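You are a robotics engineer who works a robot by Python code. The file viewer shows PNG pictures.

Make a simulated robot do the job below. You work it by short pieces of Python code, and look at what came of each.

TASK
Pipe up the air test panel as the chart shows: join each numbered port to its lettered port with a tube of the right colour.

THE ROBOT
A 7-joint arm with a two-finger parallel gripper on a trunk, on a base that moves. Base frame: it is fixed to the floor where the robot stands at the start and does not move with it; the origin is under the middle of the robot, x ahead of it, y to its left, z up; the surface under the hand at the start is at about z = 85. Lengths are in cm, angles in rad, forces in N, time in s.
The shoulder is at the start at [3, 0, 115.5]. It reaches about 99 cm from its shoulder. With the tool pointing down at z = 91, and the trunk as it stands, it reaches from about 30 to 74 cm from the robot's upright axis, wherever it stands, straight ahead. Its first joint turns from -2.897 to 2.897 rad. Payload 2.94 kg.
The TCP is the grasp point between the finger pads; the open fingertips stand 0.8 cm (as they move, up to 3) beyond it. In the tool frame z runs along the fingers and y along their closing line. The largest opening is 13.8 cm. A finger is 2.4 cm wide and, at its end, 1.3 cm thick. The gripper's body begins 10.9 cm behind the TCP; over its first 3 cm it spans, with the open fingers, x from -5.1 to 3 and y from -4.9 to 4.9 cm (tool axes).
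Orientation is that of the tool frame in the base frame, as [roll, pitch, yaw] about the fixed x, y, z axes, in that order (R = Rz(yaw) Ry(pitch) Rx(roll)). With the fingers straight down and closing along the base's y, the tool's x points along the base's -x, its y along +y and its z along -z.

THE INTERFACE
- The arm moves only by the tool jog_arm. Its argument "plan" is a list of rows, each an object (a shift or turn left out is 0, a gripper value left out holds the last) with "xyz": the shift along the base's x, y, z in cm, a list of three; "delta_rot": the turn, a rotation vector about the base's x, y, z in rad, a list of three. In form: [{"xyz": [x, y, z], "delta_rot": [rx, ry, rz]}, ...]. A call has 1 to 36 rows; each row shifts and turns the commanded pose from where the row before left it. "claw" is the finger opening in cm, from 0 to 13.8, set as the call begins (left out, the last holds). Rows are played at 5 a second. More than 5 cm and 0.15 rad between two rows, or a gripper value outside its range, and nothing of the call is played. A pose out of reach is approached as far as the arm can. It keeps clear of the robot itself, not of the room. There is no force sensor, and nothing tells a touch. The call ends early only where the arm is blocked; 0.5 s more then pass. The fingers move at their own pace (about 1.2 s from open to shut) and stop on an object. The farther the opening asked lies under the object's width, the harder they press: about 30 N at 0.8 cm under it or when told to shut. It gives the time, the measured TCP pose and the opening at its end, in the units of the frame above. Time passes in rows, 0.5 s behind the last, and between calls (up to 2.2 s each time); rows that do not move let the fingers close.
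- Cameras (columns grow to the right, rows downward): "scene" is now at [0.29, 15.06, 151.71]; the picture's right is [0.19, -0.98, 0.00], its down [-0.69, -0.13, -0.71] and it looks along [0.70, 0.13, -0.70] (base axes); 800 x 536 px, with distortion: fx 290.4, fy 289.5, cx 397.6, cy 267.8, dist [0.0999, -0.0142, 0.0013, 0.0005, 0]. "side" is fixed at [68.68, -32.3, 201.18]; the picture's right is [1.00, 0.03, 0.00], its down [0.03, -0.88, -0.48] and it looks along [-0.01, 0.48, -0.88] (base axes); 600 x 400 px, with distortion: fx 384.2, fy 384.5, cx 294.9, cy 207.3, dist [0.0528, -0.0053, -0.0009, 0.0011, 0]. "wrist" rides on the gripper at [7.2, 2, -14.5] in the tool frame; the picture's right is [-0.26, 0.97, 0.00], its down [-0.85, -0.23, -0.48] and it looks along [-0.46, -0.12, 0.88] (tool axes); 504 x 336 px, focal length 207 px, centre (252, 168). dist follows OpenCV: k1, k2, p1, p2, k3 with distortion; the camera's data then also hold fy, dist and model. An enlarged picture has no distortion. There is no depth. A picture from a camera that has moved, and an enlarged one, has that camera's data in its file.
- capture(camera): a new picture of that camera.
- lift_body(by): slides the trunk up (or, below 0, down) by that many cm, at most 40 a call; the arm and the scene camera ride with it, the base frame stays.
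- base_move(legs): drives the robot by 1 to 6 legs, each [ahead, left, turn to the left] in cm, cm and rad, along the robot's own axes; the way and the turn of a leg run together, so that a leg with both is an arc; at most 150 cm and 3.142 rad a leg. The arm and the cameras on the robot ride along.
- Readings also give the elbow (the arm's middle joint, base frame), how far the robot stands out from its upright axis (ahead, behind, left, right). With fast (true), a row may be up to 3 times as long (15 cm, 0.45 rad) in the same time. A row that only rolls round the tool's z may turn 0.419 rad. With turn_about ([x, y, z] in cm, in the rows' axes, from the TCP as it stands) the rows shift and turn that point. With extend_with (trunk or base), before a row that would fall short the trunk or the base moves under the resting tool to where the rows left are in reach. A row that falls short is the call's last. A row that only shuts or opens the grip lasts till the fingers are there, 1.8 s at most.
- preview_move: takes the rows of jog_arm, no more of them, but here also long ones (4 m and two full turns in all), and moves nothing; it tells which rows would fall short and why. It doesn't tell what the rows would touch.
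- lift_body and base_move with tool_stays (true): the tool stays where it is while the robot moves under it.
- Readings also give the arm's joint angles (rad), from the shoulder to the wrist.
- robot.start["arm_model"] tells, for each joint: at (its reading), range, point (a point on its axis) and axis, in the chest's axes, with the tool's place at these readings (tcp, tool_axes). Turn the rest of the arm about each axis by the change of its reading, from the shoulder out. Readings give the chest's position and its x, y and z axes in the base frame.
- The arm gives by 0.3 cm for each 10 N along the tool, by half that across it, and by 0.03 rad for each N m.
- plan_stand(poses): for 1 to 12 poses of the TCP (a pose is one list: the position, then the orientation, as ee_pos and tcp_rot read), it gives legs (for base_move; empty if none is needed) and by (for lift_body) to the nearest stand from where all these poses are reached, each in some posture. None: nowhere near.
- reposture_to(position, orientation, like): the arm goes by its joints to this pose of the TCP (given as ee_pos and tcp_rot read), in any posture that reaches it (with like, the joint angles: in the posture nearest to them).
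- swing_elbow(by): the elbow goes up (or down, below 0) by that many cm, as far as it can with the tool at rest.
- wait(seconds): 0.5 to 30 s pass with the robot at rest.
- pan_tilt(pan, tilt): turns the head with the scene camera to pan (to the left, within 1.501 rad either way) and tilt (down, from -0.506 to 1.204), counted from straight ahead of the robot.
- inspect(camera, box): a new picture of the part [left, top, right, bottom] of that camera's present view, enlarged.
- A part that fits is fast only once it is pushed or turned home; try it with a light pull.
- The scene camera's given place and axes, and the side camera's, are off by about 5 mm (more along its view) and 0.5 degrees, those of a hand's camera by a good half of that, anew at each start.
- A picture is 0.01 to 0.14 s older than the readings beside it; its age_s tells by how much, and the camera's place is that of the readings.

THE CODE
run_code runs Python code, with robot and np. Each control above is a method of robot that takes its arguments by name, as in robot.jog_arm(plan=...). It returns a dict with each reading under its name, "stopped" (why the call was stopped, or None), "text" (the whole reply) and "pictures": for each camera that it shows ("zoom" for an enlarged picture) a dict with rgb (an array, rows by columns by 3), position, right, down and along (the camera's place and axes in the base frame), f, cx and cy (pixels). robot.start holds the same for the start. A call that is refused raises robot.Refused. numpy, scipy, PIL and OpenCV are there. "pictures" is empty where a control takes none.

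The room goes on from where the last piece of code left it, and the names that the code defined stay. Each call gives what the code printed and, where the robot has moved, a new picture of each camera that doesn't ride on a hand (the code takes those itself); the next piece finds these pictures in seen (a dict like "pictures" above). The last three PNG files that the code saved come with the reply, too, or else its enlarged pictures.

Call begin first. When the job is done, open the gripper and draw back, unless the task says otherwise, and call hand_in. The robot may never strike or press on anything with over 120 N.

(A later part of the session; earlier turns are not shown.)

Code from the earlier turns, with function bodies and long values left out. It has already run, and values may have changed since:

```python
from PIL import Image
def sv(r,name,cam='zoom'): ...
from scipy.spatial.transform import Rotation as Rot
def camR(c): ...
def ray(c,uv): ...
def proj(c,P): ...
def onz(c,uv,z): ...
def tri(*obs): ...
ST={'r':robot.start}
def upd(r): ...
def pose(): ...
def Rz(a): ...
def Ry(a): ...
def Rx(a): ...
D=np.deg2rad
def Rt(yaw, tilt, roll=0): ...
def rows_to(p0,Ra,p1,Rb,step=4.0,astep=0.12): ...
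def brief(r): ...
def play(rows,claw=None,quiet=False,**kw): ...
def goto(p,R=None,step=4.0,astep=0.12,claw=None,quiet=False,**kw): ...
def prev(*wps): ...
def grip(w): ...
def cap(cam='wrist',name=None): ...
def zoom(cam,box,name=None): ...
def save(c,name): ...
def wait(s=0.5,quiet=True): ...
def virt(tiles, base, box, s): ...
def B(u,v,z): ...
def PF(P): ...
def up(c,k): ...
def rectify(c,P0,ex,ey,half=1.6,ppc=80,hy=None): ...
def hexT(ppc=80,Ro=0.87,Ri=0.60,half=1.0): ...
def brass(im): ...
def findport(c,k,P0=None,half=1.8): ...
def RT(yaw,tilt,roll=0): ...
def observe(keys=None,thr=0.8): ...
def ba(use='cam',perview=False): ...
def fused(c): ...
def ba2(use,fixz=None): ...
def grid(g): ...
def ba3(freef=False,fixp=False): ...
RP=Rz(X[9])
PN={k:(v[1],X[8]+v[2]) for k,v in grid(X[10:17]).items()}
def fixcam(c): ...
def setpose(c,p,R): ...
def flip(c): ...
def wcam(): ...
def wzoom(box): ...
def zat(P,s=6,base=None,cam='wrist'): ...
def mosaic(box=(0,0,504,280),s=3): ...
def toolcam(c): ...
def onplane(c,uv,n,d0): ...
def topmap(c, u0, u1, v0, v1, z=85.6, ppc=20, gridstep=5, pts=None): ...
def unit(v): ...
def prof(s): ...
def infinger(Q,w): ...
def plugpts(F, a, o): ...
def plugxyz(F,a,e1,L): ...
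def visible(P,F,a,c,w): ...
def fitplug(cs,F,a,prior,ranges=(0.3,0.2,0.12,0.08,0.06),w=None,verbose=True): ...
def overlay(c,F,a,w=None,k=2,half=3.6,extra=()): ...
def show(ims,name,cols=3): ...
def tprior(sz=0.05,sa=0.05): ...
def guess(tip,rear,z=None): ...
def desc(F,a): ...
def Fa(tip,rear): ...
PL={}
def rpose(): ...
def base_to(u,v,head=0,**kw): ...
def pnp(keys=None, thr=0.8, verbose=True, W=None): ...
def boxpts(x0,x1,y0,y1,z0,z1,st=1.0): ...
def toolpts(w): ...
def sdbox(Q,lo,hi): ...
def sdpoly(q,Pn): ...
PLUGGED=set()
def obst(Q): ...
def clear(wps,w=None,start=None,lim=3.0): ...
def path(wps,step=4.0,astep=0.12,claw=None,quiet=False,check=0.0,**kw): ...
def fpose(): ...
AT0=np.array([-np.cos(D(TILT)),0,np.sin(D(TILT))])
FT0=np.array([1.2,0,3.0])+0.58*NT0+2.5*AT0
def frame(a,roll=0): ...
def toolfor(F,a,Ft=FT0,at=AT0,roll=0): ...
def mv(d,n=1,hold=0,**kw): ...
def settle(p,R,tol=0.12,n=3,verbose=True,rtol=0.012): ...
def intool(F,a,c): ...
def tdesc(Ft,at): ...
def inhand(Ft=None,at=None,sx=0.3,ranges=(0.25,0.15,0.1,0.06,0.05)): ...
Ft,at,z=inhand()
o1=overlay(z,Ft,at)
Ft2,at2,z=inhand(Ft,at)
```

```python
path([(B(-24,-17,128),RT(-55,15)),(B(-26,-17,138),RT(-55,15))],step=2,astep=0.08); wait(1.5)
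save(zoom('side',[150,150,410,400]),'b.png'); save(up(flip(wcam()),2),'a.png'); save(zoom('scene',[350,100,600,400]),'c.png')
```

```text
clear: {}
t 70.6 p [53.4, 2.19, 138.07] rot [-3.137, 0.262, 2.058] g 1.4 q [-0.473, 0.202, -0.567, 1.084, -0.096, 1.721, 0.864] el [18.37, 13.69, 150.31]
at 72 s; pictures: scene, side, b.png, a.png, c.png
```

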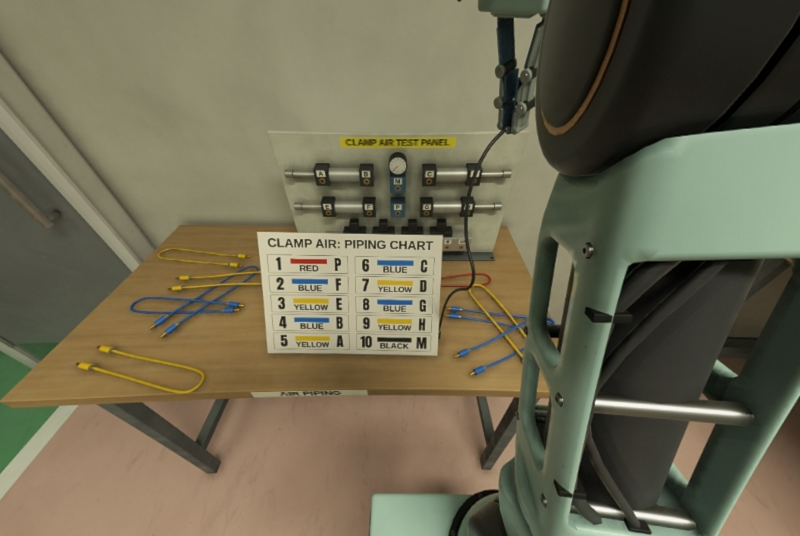

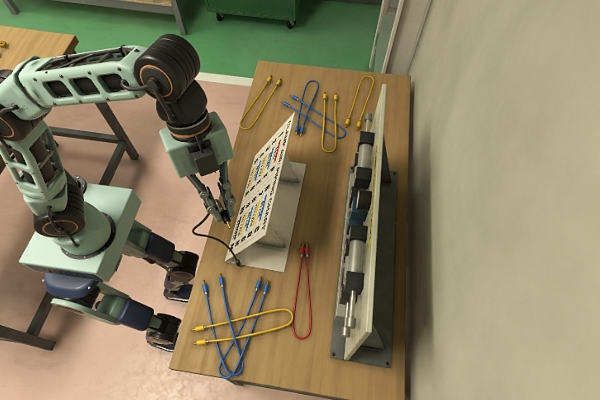

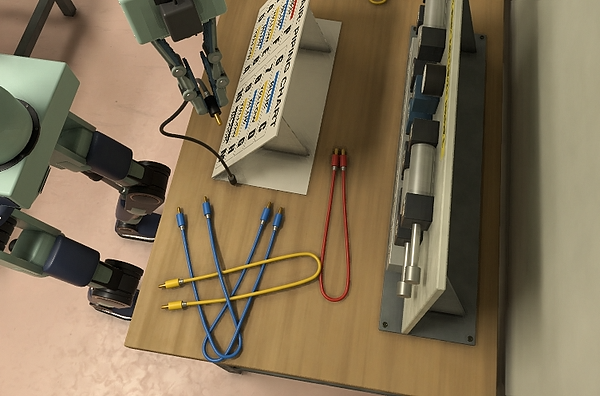

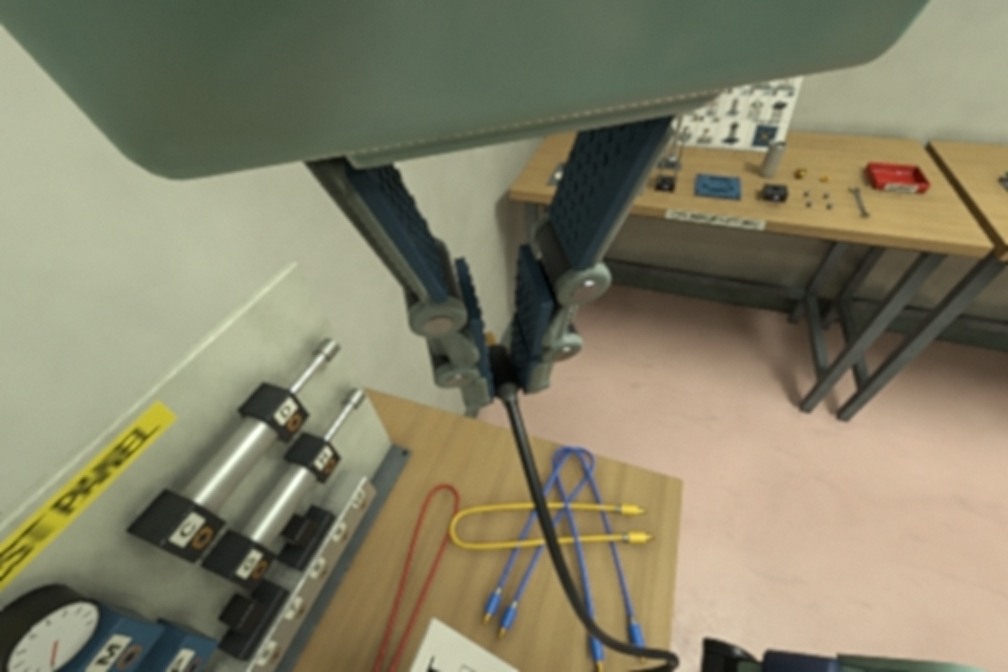

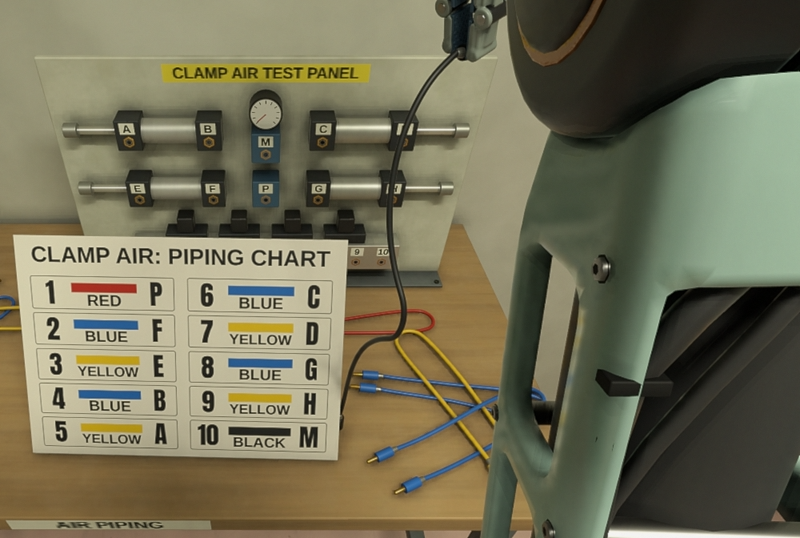

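```python
def infinger(Q,w):
    ay=np.abs(Q[...,1]); ax=np.abs(Q[...,0]); z=Q[...,2]
    a=(ay>w/2+np.where(z<-0.6,0.16,0.06))&(ay<w/2+1.4)&(ax<1.22)&(z<3.05)&(z>-9)
    b=(ay>w/2+0.4)&(ay<w/2+2.6)&(ax<1.45)&(z<0.7)&(z>-9)
    return a|b
def inhand(Ft=None,at=None,sn=0.06,sa=0.3,st=0.06,ranges=(0.25,0.15,0.1,0.06,0.05),start=None):
    Ft=FT0 if Ft is None else Ft; at=AT0 if at is None else at
    nt=np.cross(at,[0,1,0])
    W=wcam(); z=toolcam(zat(W['p']+W['R']@(Ft-0.9*at),6,W)); z['w']=1.4
    pr=lambda F,a: np.array([F[1]/0.04,a[1]/0.01,(F-Ft)@nt/sn,(F-Ft)@at/sa,(a@nt)/st])
    F,a=fitplug([z],*(start or (Ft,at)),pr,ranges); print(tdesc(F,a),'tip',(F+1.4*a).round(2)); return F,a,z
path([(B(-22,-30,139),RT(-30,18))],step=2,astep=0.08); wait(1)
Fp=np.array([-1.32,0,3.30]); ap=np.array([-np.cos(D(19)),0,np.sin(D(19))])
Ft,at,z=inhand(Fp,ap); Ft2,at2,z=inhand(Fp,ap,sn=0.5,st=0.3)
show([overlay(z,Ft,at),overlay(z,Ft2,at2)],'a.png')
```

```text
clear: {}
t 74.1 p [55.41, -11.01, 139.08] rot [3.131, 0.316, 2.488] g 1.4 q [-0.084, 0.297, -0.578, 0.948, 0.143, 1.621, 0.112] el [21.15, 9.65, 149.41]  
fit n 44 med err 0.01 out 0 sd [0.044 0.012 0.067 0.014 0.019]
Ft [-1.28 -0.01  3.31] tilt 22.8 yaw -0.6 tip [-2.57 -0.03  3.85]
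fit n 45 med err 0.009 out 1 sd [0.077 0.019 0.134 0.017 0.022]
Ft [-1.29 -0.03  3.37] tilt 23.7 yaw -0.8 tip [-2.57 -0.05  3.94]
at 76 s; pictures: scene, side, a.png
```

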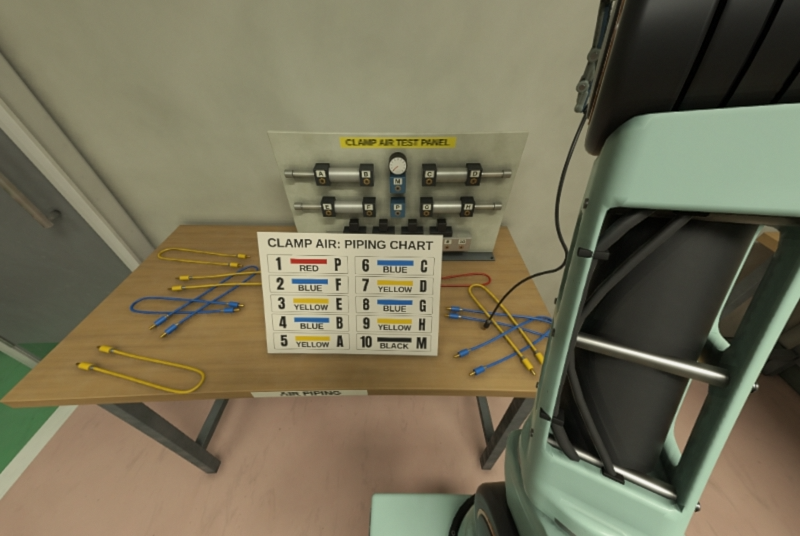

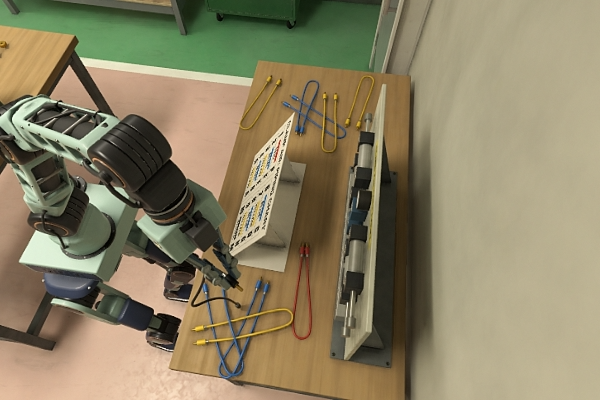

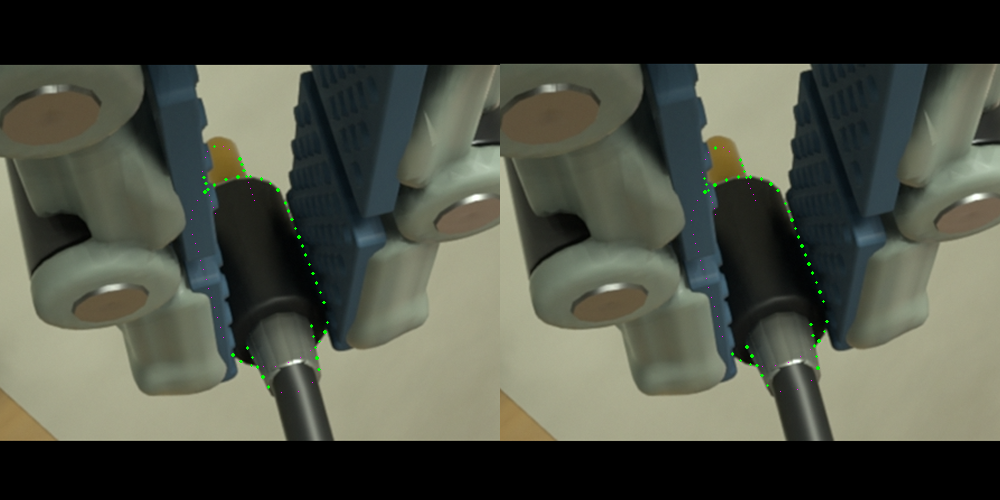

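```python
RHO=0.17; RS=0.08
def prof(s):
    r=np.full(s.shape,-1.0)
    r=np.where((s>=0)&(s<=1.4),0.3-RHO+np.sqrt(np.clip(RHO**2-np.clip(s-(1.4-RHO),0,1)**2,0,1)),r)
    e=np.clip(np.abs(s+1.2)-(1.2-RS),0,1)
    r=np.where((s>=-2.4)&(s<0),0.7-RS+np.sqrt(np.clip(RS**2-e**2,0,1)),r)
    r=np.where((s>=-3.2)&(s<-2.4),0.35+(s+3.2)/0.8*0.11,r)
    r=np.where((s>=-4.2)&(s<-3.2),0.275,r)
    return r
def plugpts(F,a,o):
    e1=o-F; e1=unit(e1-a*(e1@a)); dist=(o-F)@e1; so=(o-F)@a; L=[]
    for s0,s1,n in [(-2.25,-0.15,10),(0.15,1.2,8),(-3.1,-2.55,4)]:
        for s in np.linspace(s0,s1,n):
            r=float(prof(np.array(s))); th=np.arccos(r/dist)
            L+=[(s,r,th,0),(s,r,-th,0)]
    for sc,rc,rho,sg,n in [(-RS,0.7-RS,RS,1,11),(-2.4+RS,0.7-RS,RS,-1,11),(1.4-RHO,0.3-RHO,RHO,1,11),(-3.18,0.33,0.02,-1,7)]:
        da=(so-sc)*sg
        for th in np.linspace(-1.3,1.3,n):
            if da>0: th=th+np.pi
            dr=dist*np.cos(th)-rc; ph=np.arctan2(abs(dr),abs(da))
            L.append((sc+sg*rho*np.sin(ph),rc+rho*np.cos(ph),th,1))
    if so<-3.2:
        for th in np.linspace(-1.3,1.3,7): L.append((-2.4,0.46,th,1))
    return np.array(L),e1
def infinger(Q,w):
    ay=np.abs(Q[...,1]); ax=np.abs(Q[...,0]); z=Q[...,2]
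    a=(ay>w/2+0.03)&(ay<w/2+1.4)&(ax<1.2)&(z<3.05)&(z>-5.0)
    b=(ay>w/2+0.4)&(ay<w/2+2.6)&(ax<1.45)&(z<0.7)&(z>-9)
    return a|b
def visible(P,F,a,c,w):
    o=c['position']; d=o-P; d/=np.linalg.norm(d,axis=1)[:,None]
    t=np.arange(0.12,10,0.04); Q=P[:,None]+t[None,:,None]*d[:,None]
    s=(Q-F)@a; r=np.linalg.norm(Q-F-s[...,None]*a,axis=2); hid=(r<prof(s)-0.03).any(1)
    if w is not None and 'R' in c: hid|=infinger((Q-c['p'])@c['R'],w).any(1)
    uv=proj(c,P); h,wd=c['rgb'].shape[:2]
    return ~hid&(uv[:,0]>3)&(uv[:,0]<wd-4)&(uv[:,1]>3)&(uv[:,1]<h-4)
Ft,at,z=inhand(Fp,ap); Ft2,at2,z=inhand(Fp,ap,sn=0.5,st=0.3)
o=[overlay(z,Ft,at,half=2.5),overlay(z,Ft2,at2,half=2.5)]
F,a,zs=PL['k1']; F,a=fitplug(zs,F,a,tprior(1,1)); print(desc(F,a)); o.append(overlay(zs[0],F,a,half=2.5))
for n in ['b2','b3','y1']:
    F,a,zs=PL[n]; F,a=fitplug(zs,F,a,tprior(1,1)); print(n,desc(F,a)); o.append(overlay(zs[0],F,a,half=2.6))
show(o,'a.png')
```

```text
fit n 51 med err 0.009 out 2 sd [0.035 0.011 0.065 0.007 0.007]
Ft [-1.34 -0.01  3.33] tilt 17.9 yaw 0.0 tip [-2.67 -0.01  3.76]
fit n 51 med err 0.007 out 2 sd [0.061 0.017 0.121 0.007 0.009]
Ft [-1.39 -0.03  3.43] tilt 17.6 yaw 0.0 tip [-2.72 -0.03  3.85]
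fit n 160 med err 0.014 out 6 sd [0.004 0.007 0.011 0.003 0.005]
F [-12.38 -33.33  85.76] yaw -99.7 pitch -4.7
fit n 83 med err 0.005 out 0 sd [0.012 0.02  0.112 0.005 0.016]
b2 F [-23.67 -14.38  85.9 ] yaw 82.3 pitch 4.3
fit n 81 med err 0.008 out 0 sd [0.028 0.031 0.149 0.006 0.014]
b3 F [-35.68 -15.14  85.96] yaw 113.5 pitch -3.0
fit n 81 med err 0.012 out 1 sd [0.061 0.034 0.188 0.006 0.013]
y1 F [-39.29 -31.36  85.12] yaw -160.7 pitch -1.6
at 77 s; pictures: a.png
```

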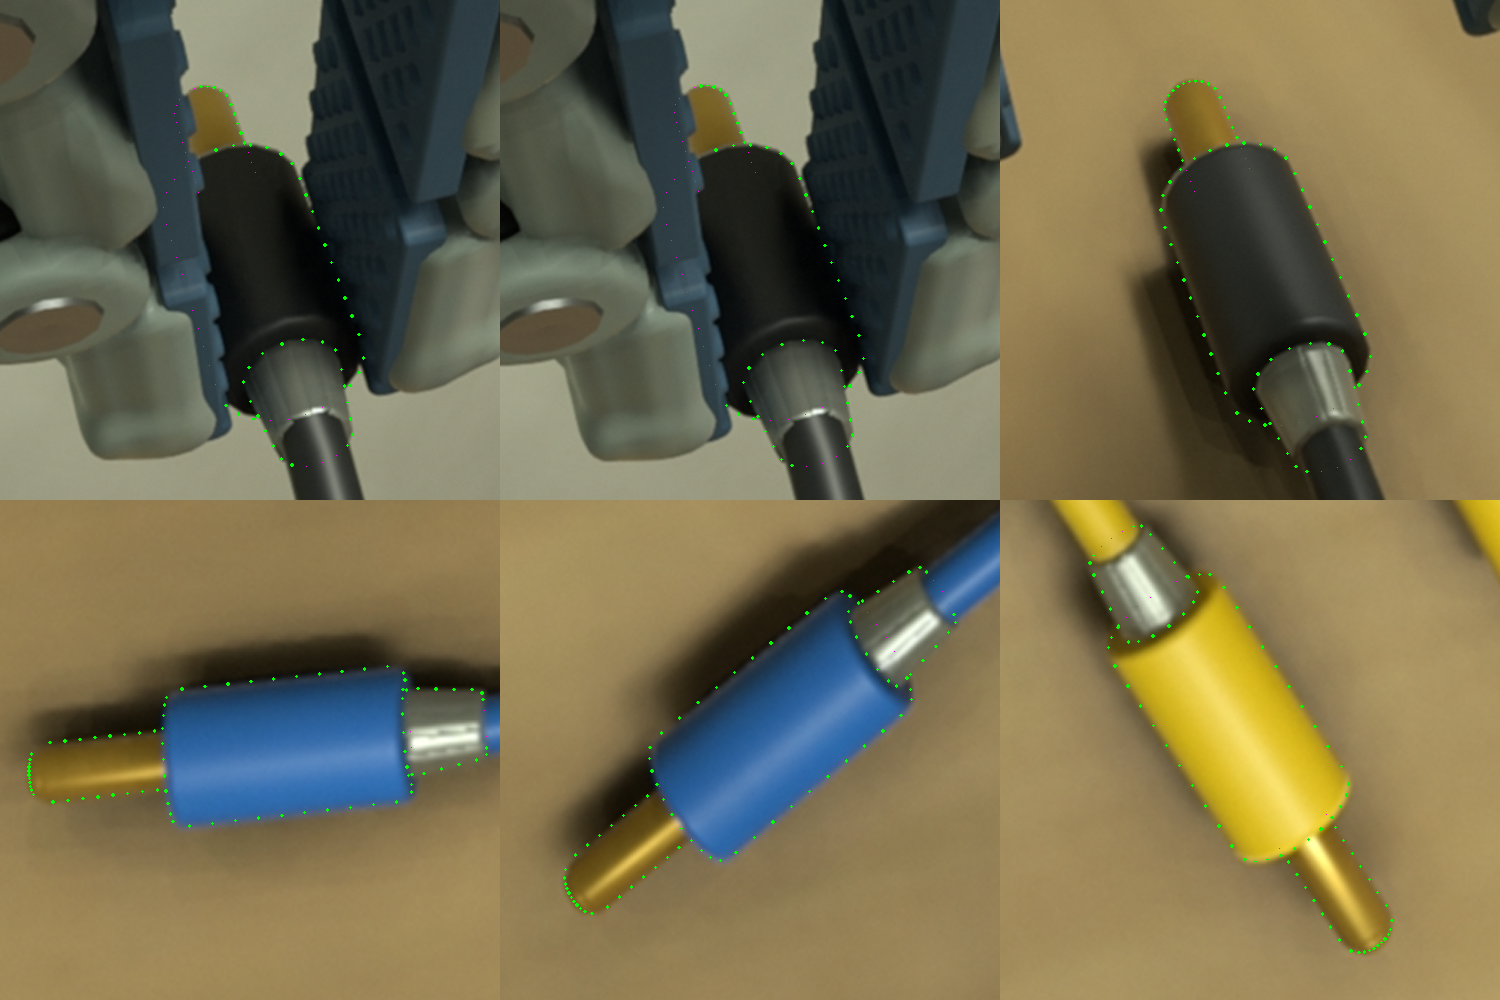

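```python
HAND=(Ft,at)
path([(B(-22,-30,139),RT(0,18))],step=2,astep=0.08); wait(1.5)
S=zoom('scene',[400,180,640,400]); Dd=zoom('side',[150,230,330,380]); save(S,'a.png'); save(Dd,'b.png')
```

```text
clear: {}
t 79.2 p [56.13, -11.33, 138.72] rot [3.14, 0.31, 3.022] g 1.4 q [0.094, 0.326, -0.476, 0.899, 0.305, 1.672, -0.461] el [21.94, 7.01, 148.61]
at 81 s; pictures: scene, side, a.png, b.png
```

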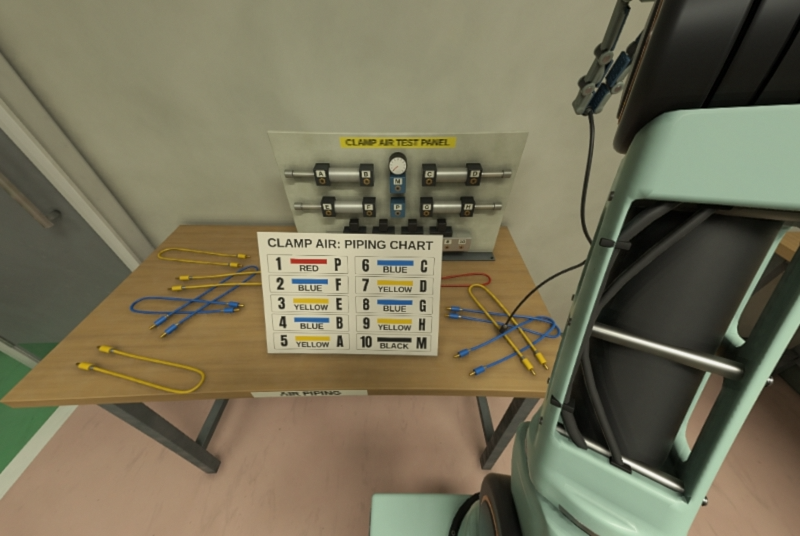

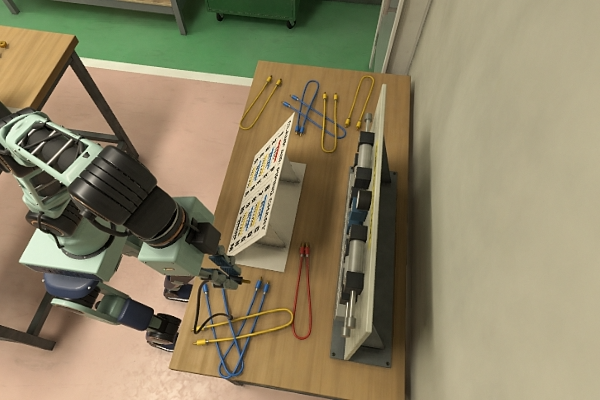

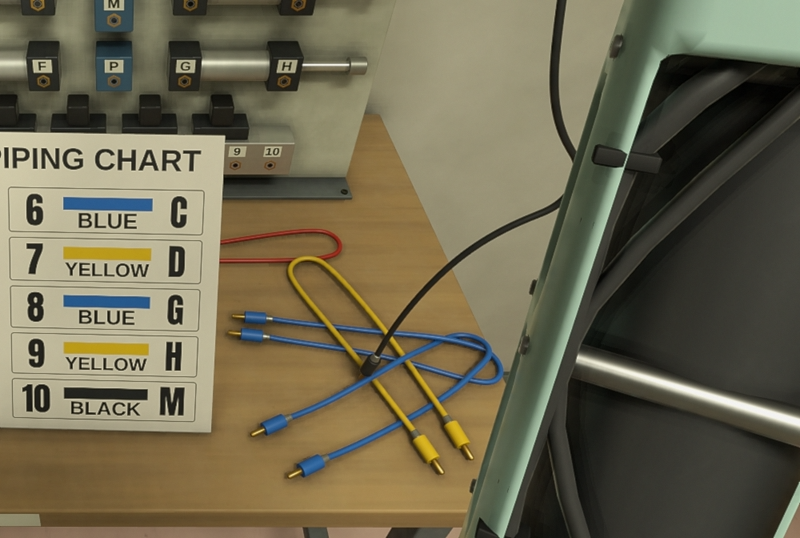

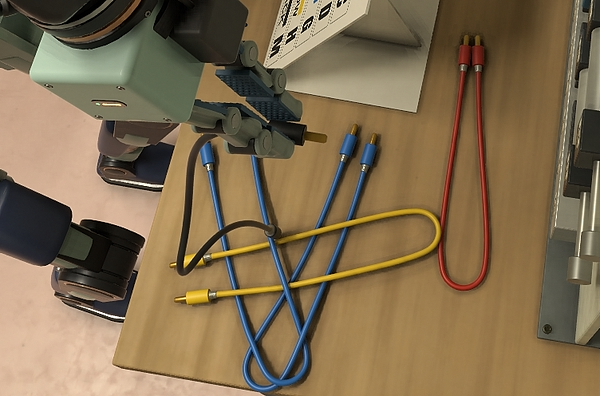

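```python
P,e=tri((S,(368,366)),(Dd,(272,232))); print(PF(P),e)
P,e=tri((S,(572,190)),(Dd,(184,272))); print(PF(P),e)
p,R=pose(); print(PF(p+R@Ft))
Image.new('RGB',(8,8)).save('a.png')
```

```text
[-29.186 -26.69   87.91 ] [0.1, 0.1]
[-30.5   -36.349 114.024] [0.27, 0.27]
[-19.265 -30.144 135.954]
at 81 s; pictures: a.png
```

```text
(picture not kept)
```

```python
def dirv(yaw,pitch=0): return RP@np.array([np.cos(D(yaw))*np.cos(D(pitch)),np.sin(D(yaw))*np.cos(D(pitch)),np.sin(D(pitch))])
def hp(u,v,z,yaw=0,pitch=0,roll=0): return toolfor(B(u,v,z),dirv(yaw,pitch),HAND[0],HAND[1],roll)
wps=[hp(-19.3,-30,138.5),hp(-19.3,-23,138.5),hp(-19.3,-23,131),hp(-17,-29,121),hp(-13,-31,109),hp(-8,-27,99),hp(-3.5,-20.7,93)]
prev(*wps); path(wps,step=1.5); wait(0.7)
p,R,n=pnp(['7','8','9','10','G','H'])
save(zoom('side',[170,230,410,390]),'b.png'); save(up(flip(wcam()),2),'a.png')
```

```text
every row is in reach
clear: {}
t 90.4 p [72.59, -3.98, 95.87] rot [3.14, 0.31, 3.022] g 1.4 q [-0.105, 0.806, -0.375, 1.408, 0.487, 0.702, -0.461] el [36.33, 10.15, 138.09]  
pnp ['7', '8', '9'] d(uvz) [-0.005  0.085 -0.082] mrad [-0.1  0.1 -0. ] rms 0.09
at 91 s; pictures: scene, side, b.png, a.png
```

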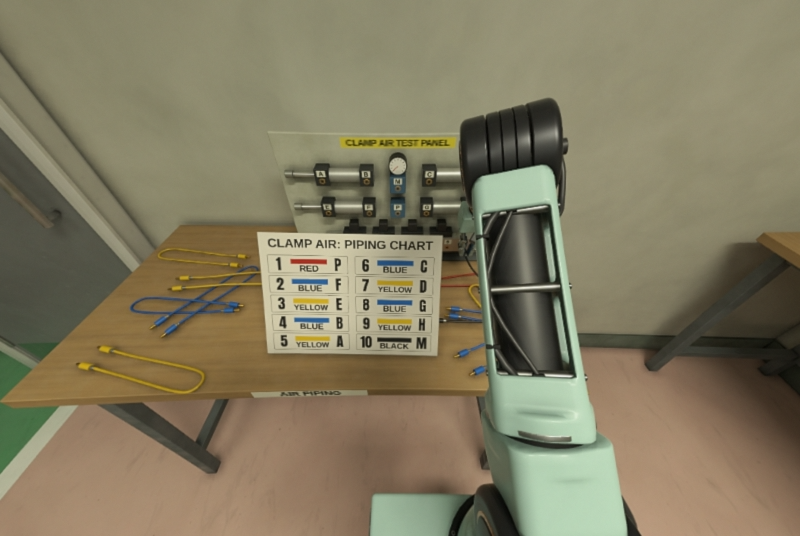

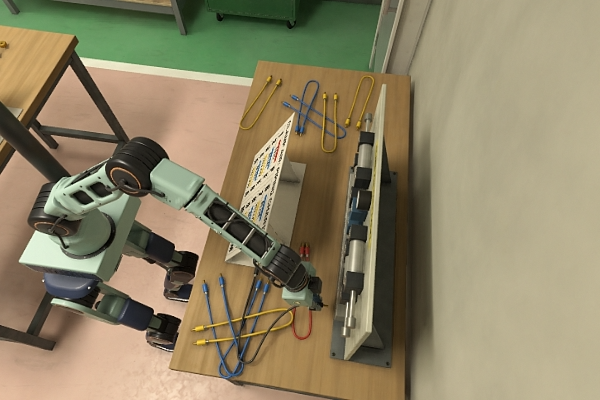

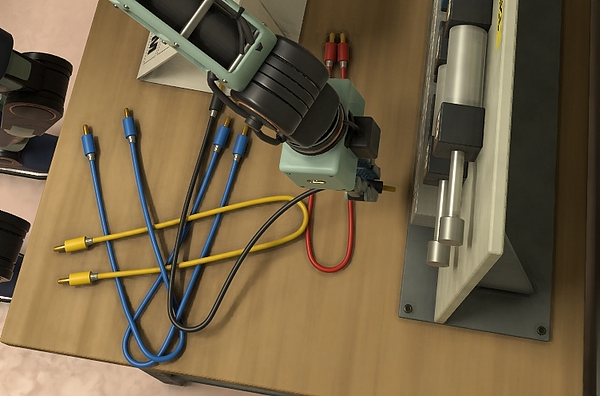

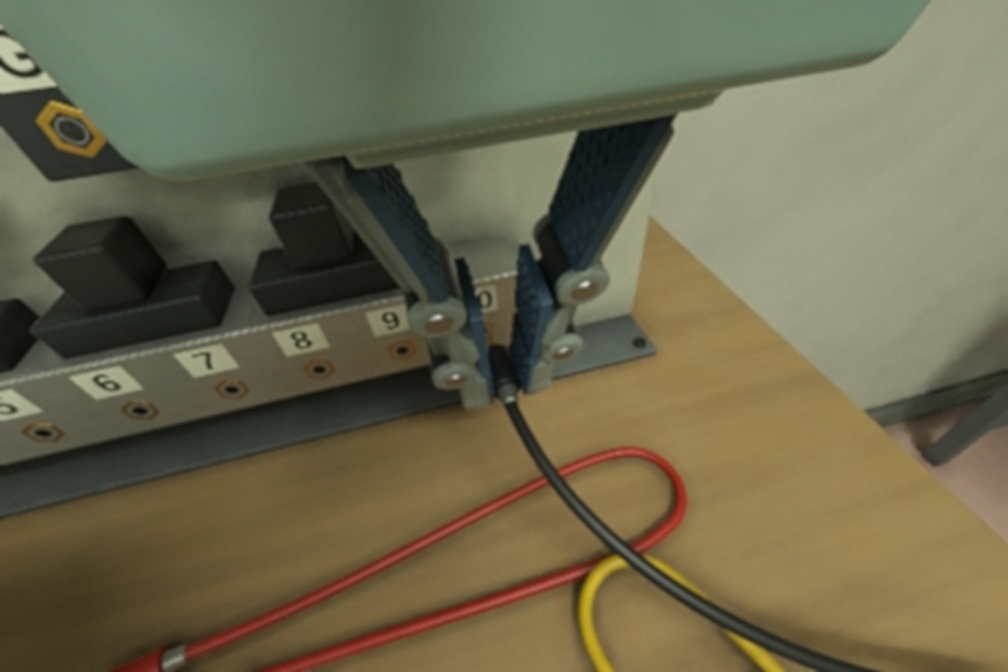

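```python
def near(k,n=7):
    ks=sorted([j for j in PN if j not in PLUGGED],key=lambda j:np.hypot(PN[j][0]-PN[k][0],PN[j][1]-PN[k][1])); return ks[:n]
def tiperr(k,keys=None,verbose=True):
    p,R,n=pnp(keys or near(k),verbose=verbose); F=p+R@HAND[0]; a=R@HAND[1]
    e=PF(F+1.4*a)-np.array([0,*PN[k]]); aa=RP.T@a
    print('  tip-port uvz',e.round(3),'yaw %.1f pitch %.1f'%(np.rad2deg(aa[1]),np.rad2deg(aa[2])),'n',n); return e,p,R
def align(k,gap=0.4,roll=0,tol=0.04,n=5,keys=None):
    pt,Rg=hp(-1.4-gap,*PN[k],roll=roll)
    for i in range(n):
        e,p,R=tiperr(k,keys,False); rv=Rot.from_matrix(Rg@R.T).as_rotvec()
        if np.hypot(e[1],e[2])<tol and abs(e[0]+gap)<0.12 and np.linalg.norm(rv)<0.015: return e
        if np.linalg.norm(rv)>0.015: play(rows_to(p,R,pt,Rg,1,0.05)+[{'xyz':[0,0,0]}],quiet=True)
        else: mv(-(e+[gap,0,0])*0.9,1,1)
    return tiperr(k,keys,False)[0]
def portview(k,half=2.5):
    W=wcam(); z=zat(W['p']+W['R']@(HAND[0]-0.3*HAND[1]),6,W); z['w']=1.4
    return overlay(z,z['p']+z['R']@HAND[0],z['R']@HAND[1],half=half,extra=[B(0,*PN[k])])
path([hp(-2.2,*PN['10'])],step=1)
Ft,at,z=inhand(*HAND); HAND=(Ft,at)
e=align('10')
show([overlay(z,Ft,at,half=2.5),portview('10'),zat(B(0,*PN['10']),12,cam='side')['rgb']],'a.png')
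```

```text
clear: {'tip-panel': (2.43, 0), 'fing2-panel': (2.98, 0), 'body-panel': (2.99, 0)}
t 92.8 p [74.35, -3.97, 93.96] rot [-3.142, 0.316, 3.015] g 1.4 q [-0.098, 0.873, -0.367, 1.344, 0.496, 0.693, -0.44] el [37.61, 9.96, 136.56]  
fit n 51 med err 0.009 out 2 sd [0.034 0.012 0.063 0.007 0.007]
Ft [-1.37 -0.03  3.36] tilt 17.2 yaw -0.1 tip [-2.71 -0.03  3.77]
  tip-port uvz [-0.517  0.1    0.02 ] yaw -0.3 pitch 0.9 n 4
  tip-port uvz [-0.463 -0.01  -0.023] yaw -0.3 pitch -0.1 n 4
at 93 s; pictures: scene, side, a.png
```

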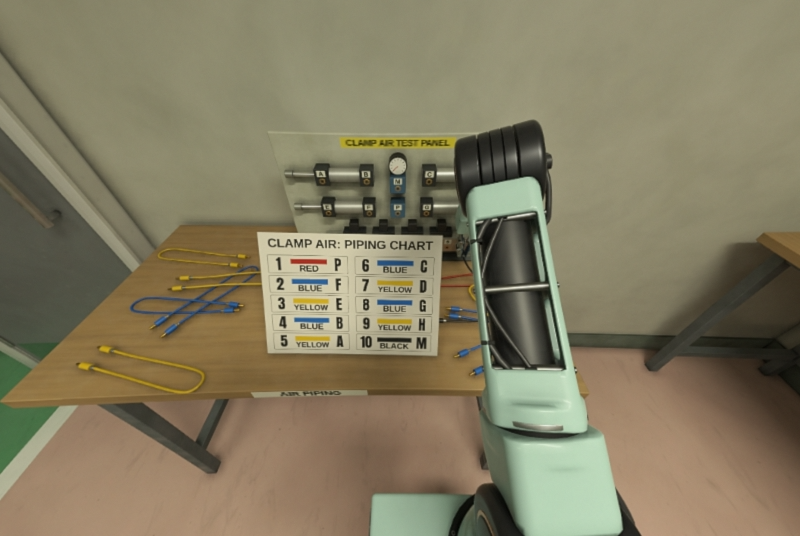

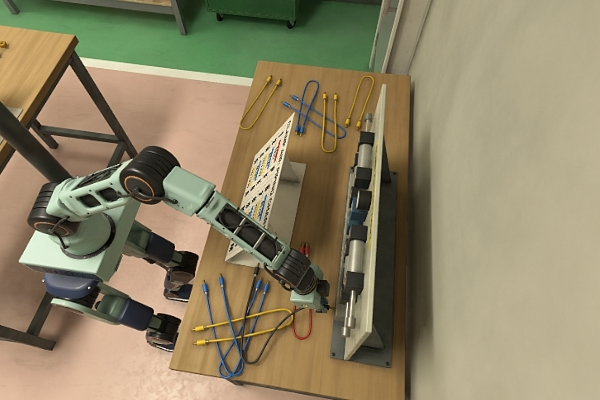

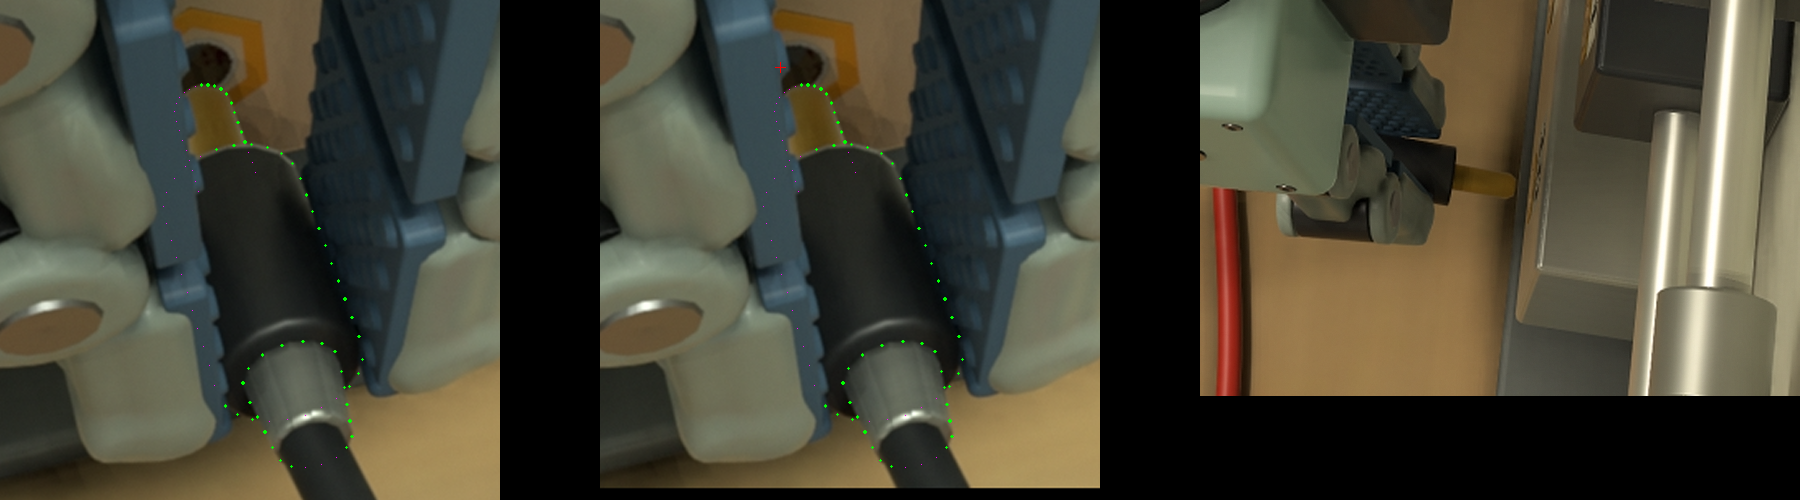

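```python
def portview(k,half=2.5,pr=None):
    W=wcam(); z=zat(W['p']+W['R']@(HAND[0]-0.3*HAND[1]),6,W); z['w']=1.4
    if pr is not None: setpose(z,*pr)
    return overlay(z,z['p']+z['R']@HAND[0],z['R']@HAND[1],half=half,extra=[B(0,*PN[k])])
o=[]
for d in (0.8,0.5):
    mv((d,0,0),3,1); e,p,R=tiperr('10'); o.append(portview('10',pr=(p,R)))
o.append(zat(B(0,*PN['10']),12,cam='side')['rgb'][:,100:])
show(o,'a.png')
```

```text
pnp ['9', '8', '7', '6'] d(uvz) [ 0.054 -0.002  0.008] mrad [-0.  -0.  -0.1] rms 0.27
  tip-port uvz [0.299 0.008 0.041] yaw -0.3 pitch -0.4 n 4
pnp ['9', '8', '7', '6'] d(uvz) [-0.051  0.014  0.04 ] mrad [ 0.1 -0.   0.1] rms 0.28
  tip-port uvz [ 0.605 -0.005  0.046] yaw -0.2 pitch -0.4 n 4
at 95 s; pictures: scene, side, a.png
```

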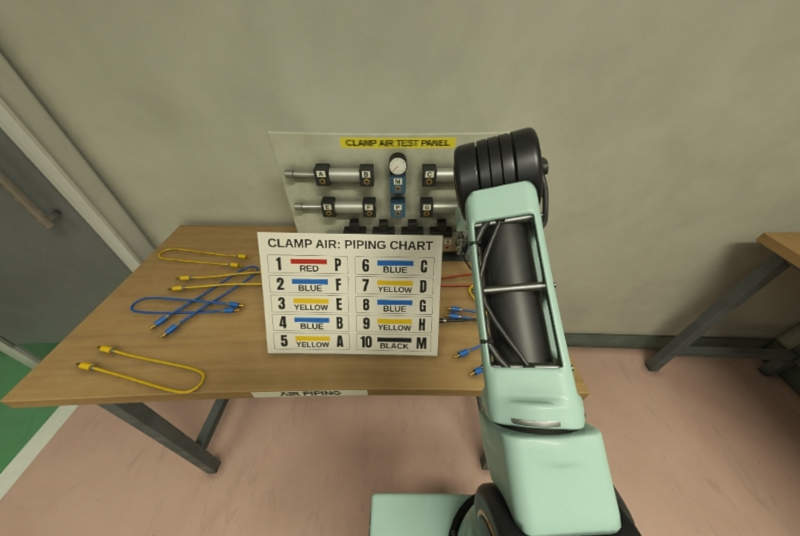

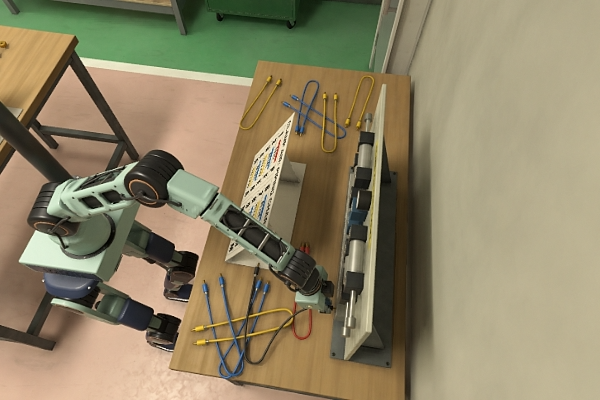

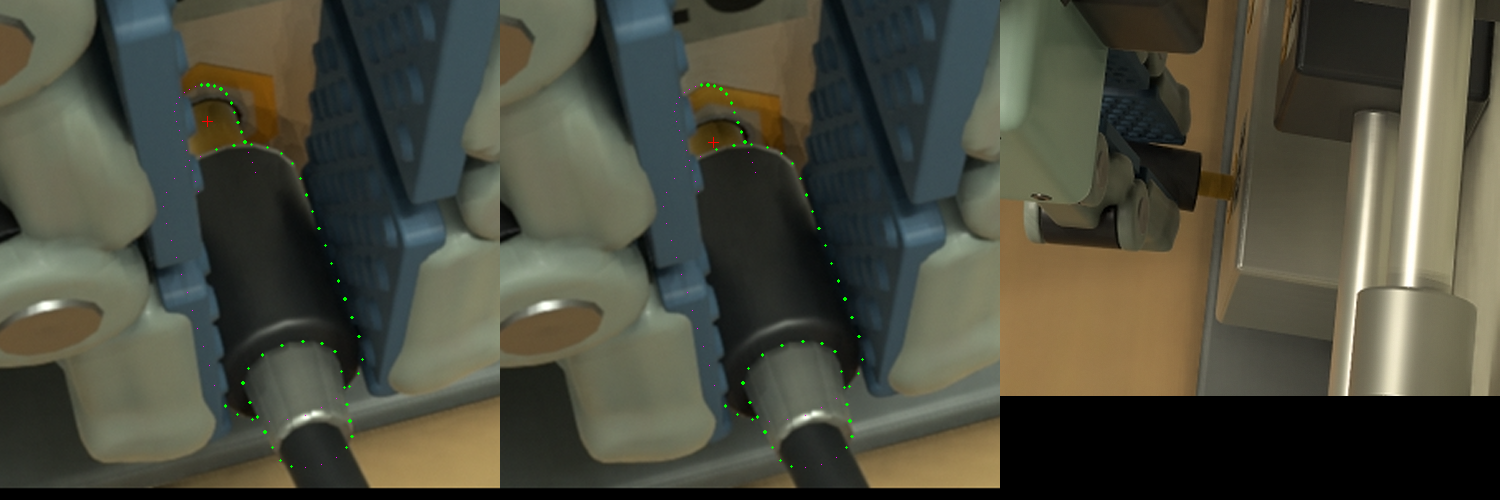

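```python
o=[]
for d in (0.4,0.3,0.3):
    mv((d,0,0),2,1); e,p,R=tiperr('10',verbose=False); o.append(portview('10',pr=(p,R)))
    if e[0]>1.36: break
o=o[-2:]; o.append(zat(B(0,*PN['10']),12,cam='side')['rgb'][:,100:])
show(o,'a.png')
```

```text
tip-port uvz [ 0.88  -0.006  0.034] yaw -0.3 pitch -0.7 n 4
  tip-port uvz [ 1.009 -0.013 -0.027] yaw -0.3 pitch -0.9 n 4
  tip-port uvz [ 1.414 -0.022 -0.055] yaw -0.3 pitch -0.9 n 4
at 98 s; pictures: scene, side, a.png
```

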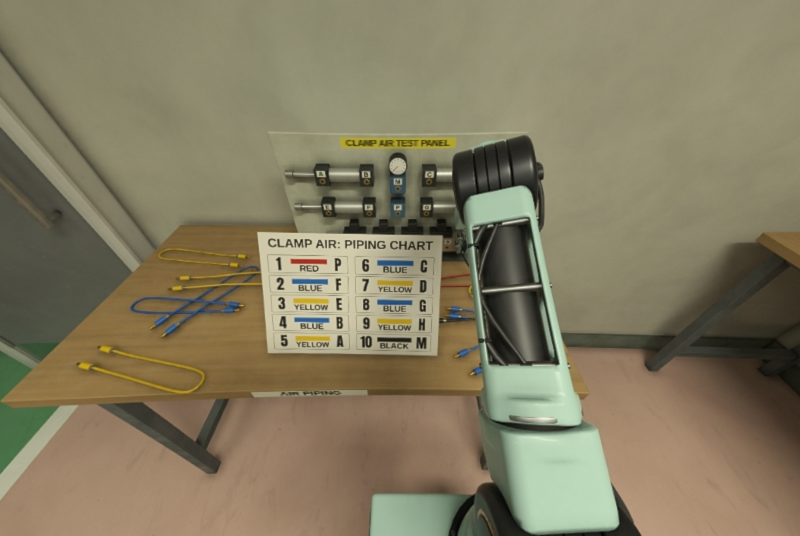

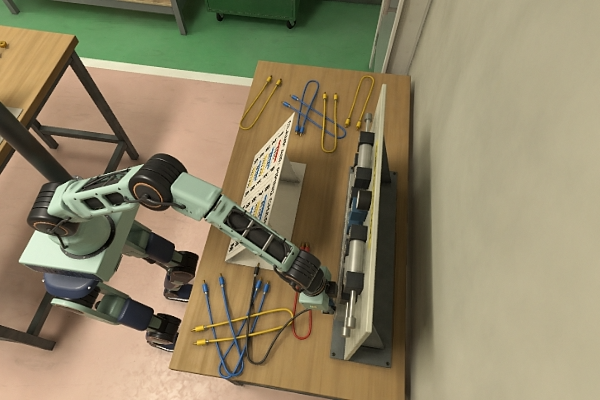

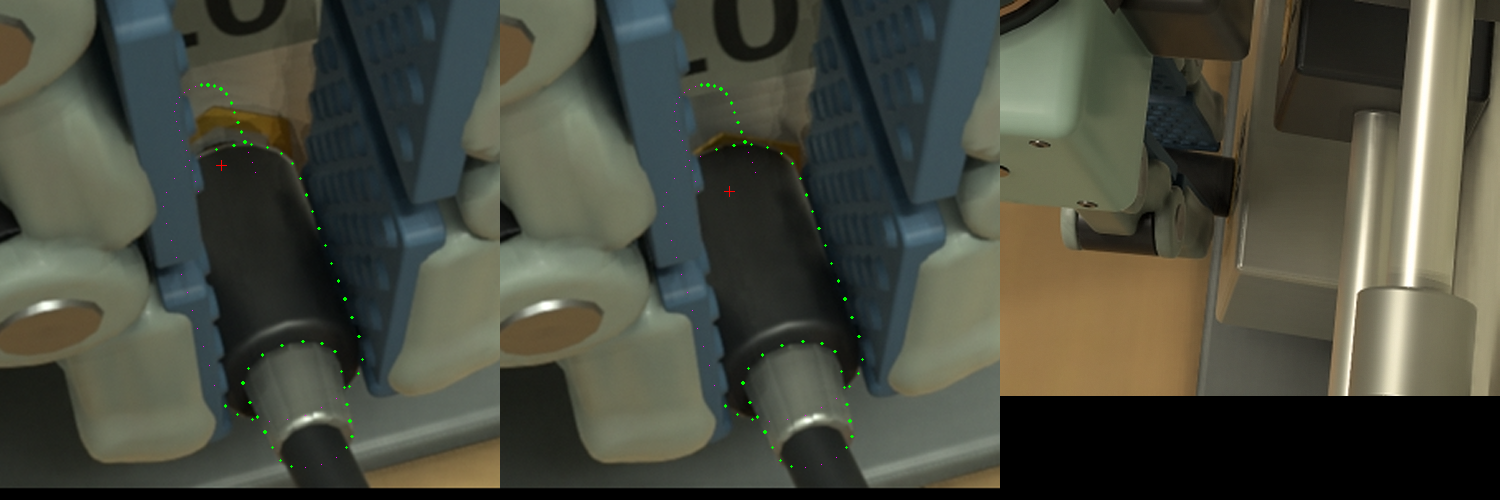

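```python
for d in (0.15,-0.3,-0.25,-0.15,0.15):
    mv((d,0,0),1,1); print(d,end=''); e,p,R=tiperr('10',verbose=False)
o=[portview('10',pr=(p,R))]
grip(2.8); PLUGGED.add('10')
o.append(portview('10')); o.append(zat(B(0,*PN['10']),12,cam='side')['rgb'][:,100:])
show(o,'a.png')
```

```text
0.15  tip-port uvz [ 1.471 -0.014 -0.087] yaw -0.3 pitch -1.0 n 4
-0.3  tip-port uvz [ 1.463 -0.017 -0.072] yaw -0.3 pitch -0.5 n 4
-0.25  tip-port uvz [ 1.455 -0.02  -0.035] yaw -0.1 pitch -0.0 n 4
-0.15  tip-port uvz [ 1.449 -0.02  -0.01 ] yaw -0.0 pitch 0.1 n 4
0.15  tip-port uvz [ 1.478 -0.006 -0.028] yaw 0.0 pitch -0.1 n 4
t 100.9 p [76.34, -4.11, 94.09] rot [-3.137, 0.3, 3.023] g 2.75 q [-0.089, 0.935, -0.375, 1.213, 0.473, 0.775, -0.4] el [39.06, 9.66, 134.55]
at 101 s; pictures: scene, side, a.png
```

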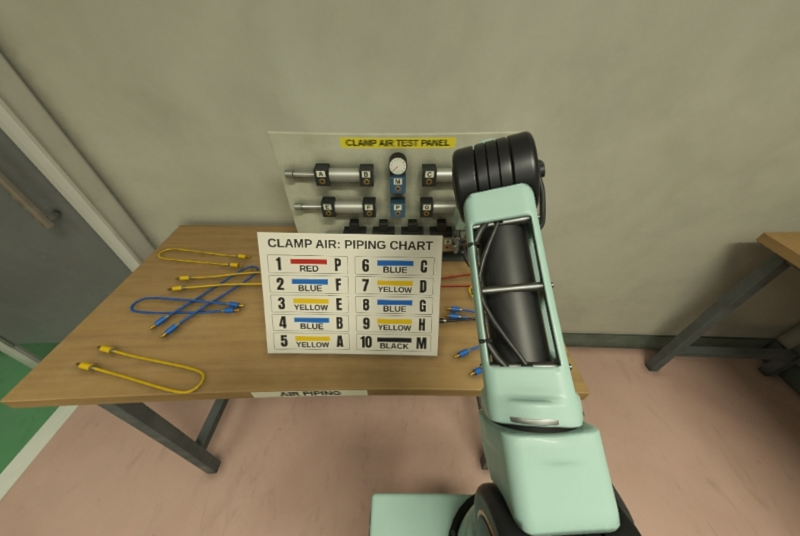

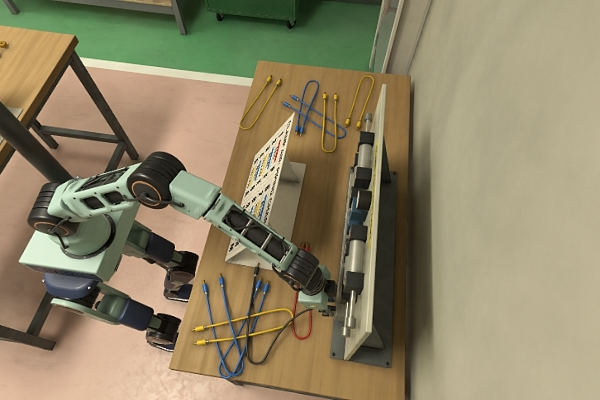

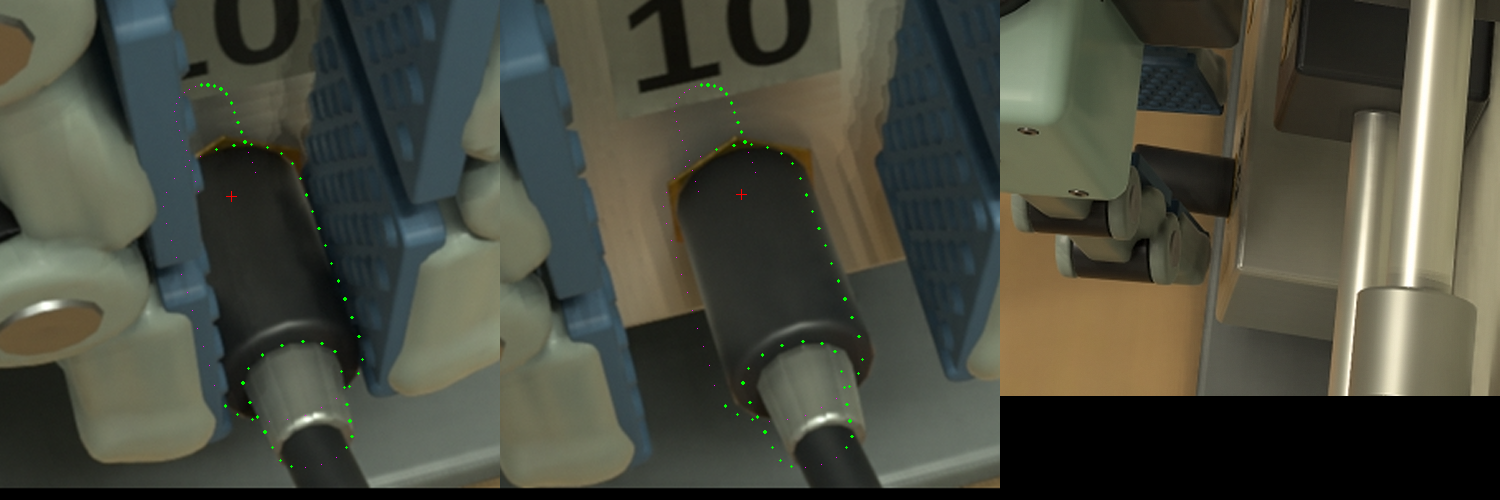

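```python
def retreat(up=22,back=1.0):
    p,R=pose(); p1=p-R[:,2]*3.0; R2=Rot.from_rotvec(RP[:,1]*D(3)).as_matrix()@R
    path([(p1,R)],step=1,quiet=True,check=None)
    path([(p1+RP@[-back,0,up],R2)],step=3,quiet=True,check=None)
retreat(20)
path([(B(-22,-22,122),RT(0,-12))],claw=13.8); wait(0.5)
T=mosaic((84,0,420,280),3); topmap(T,-46,2,-44,10,ppc=18).save('a.png')
```

```text
clear: {}
t 105.5 p [56.84, -3.21, 122.05] rot [3.135, -0.209, 3.02] g 13.81 q [-0.12, 0.586, -0.524, 1.009, 0.218, 1.81, -0.328] el [30.4, 10.29, 143.75]
at 106 s; pictures: scene, side, a.png
```

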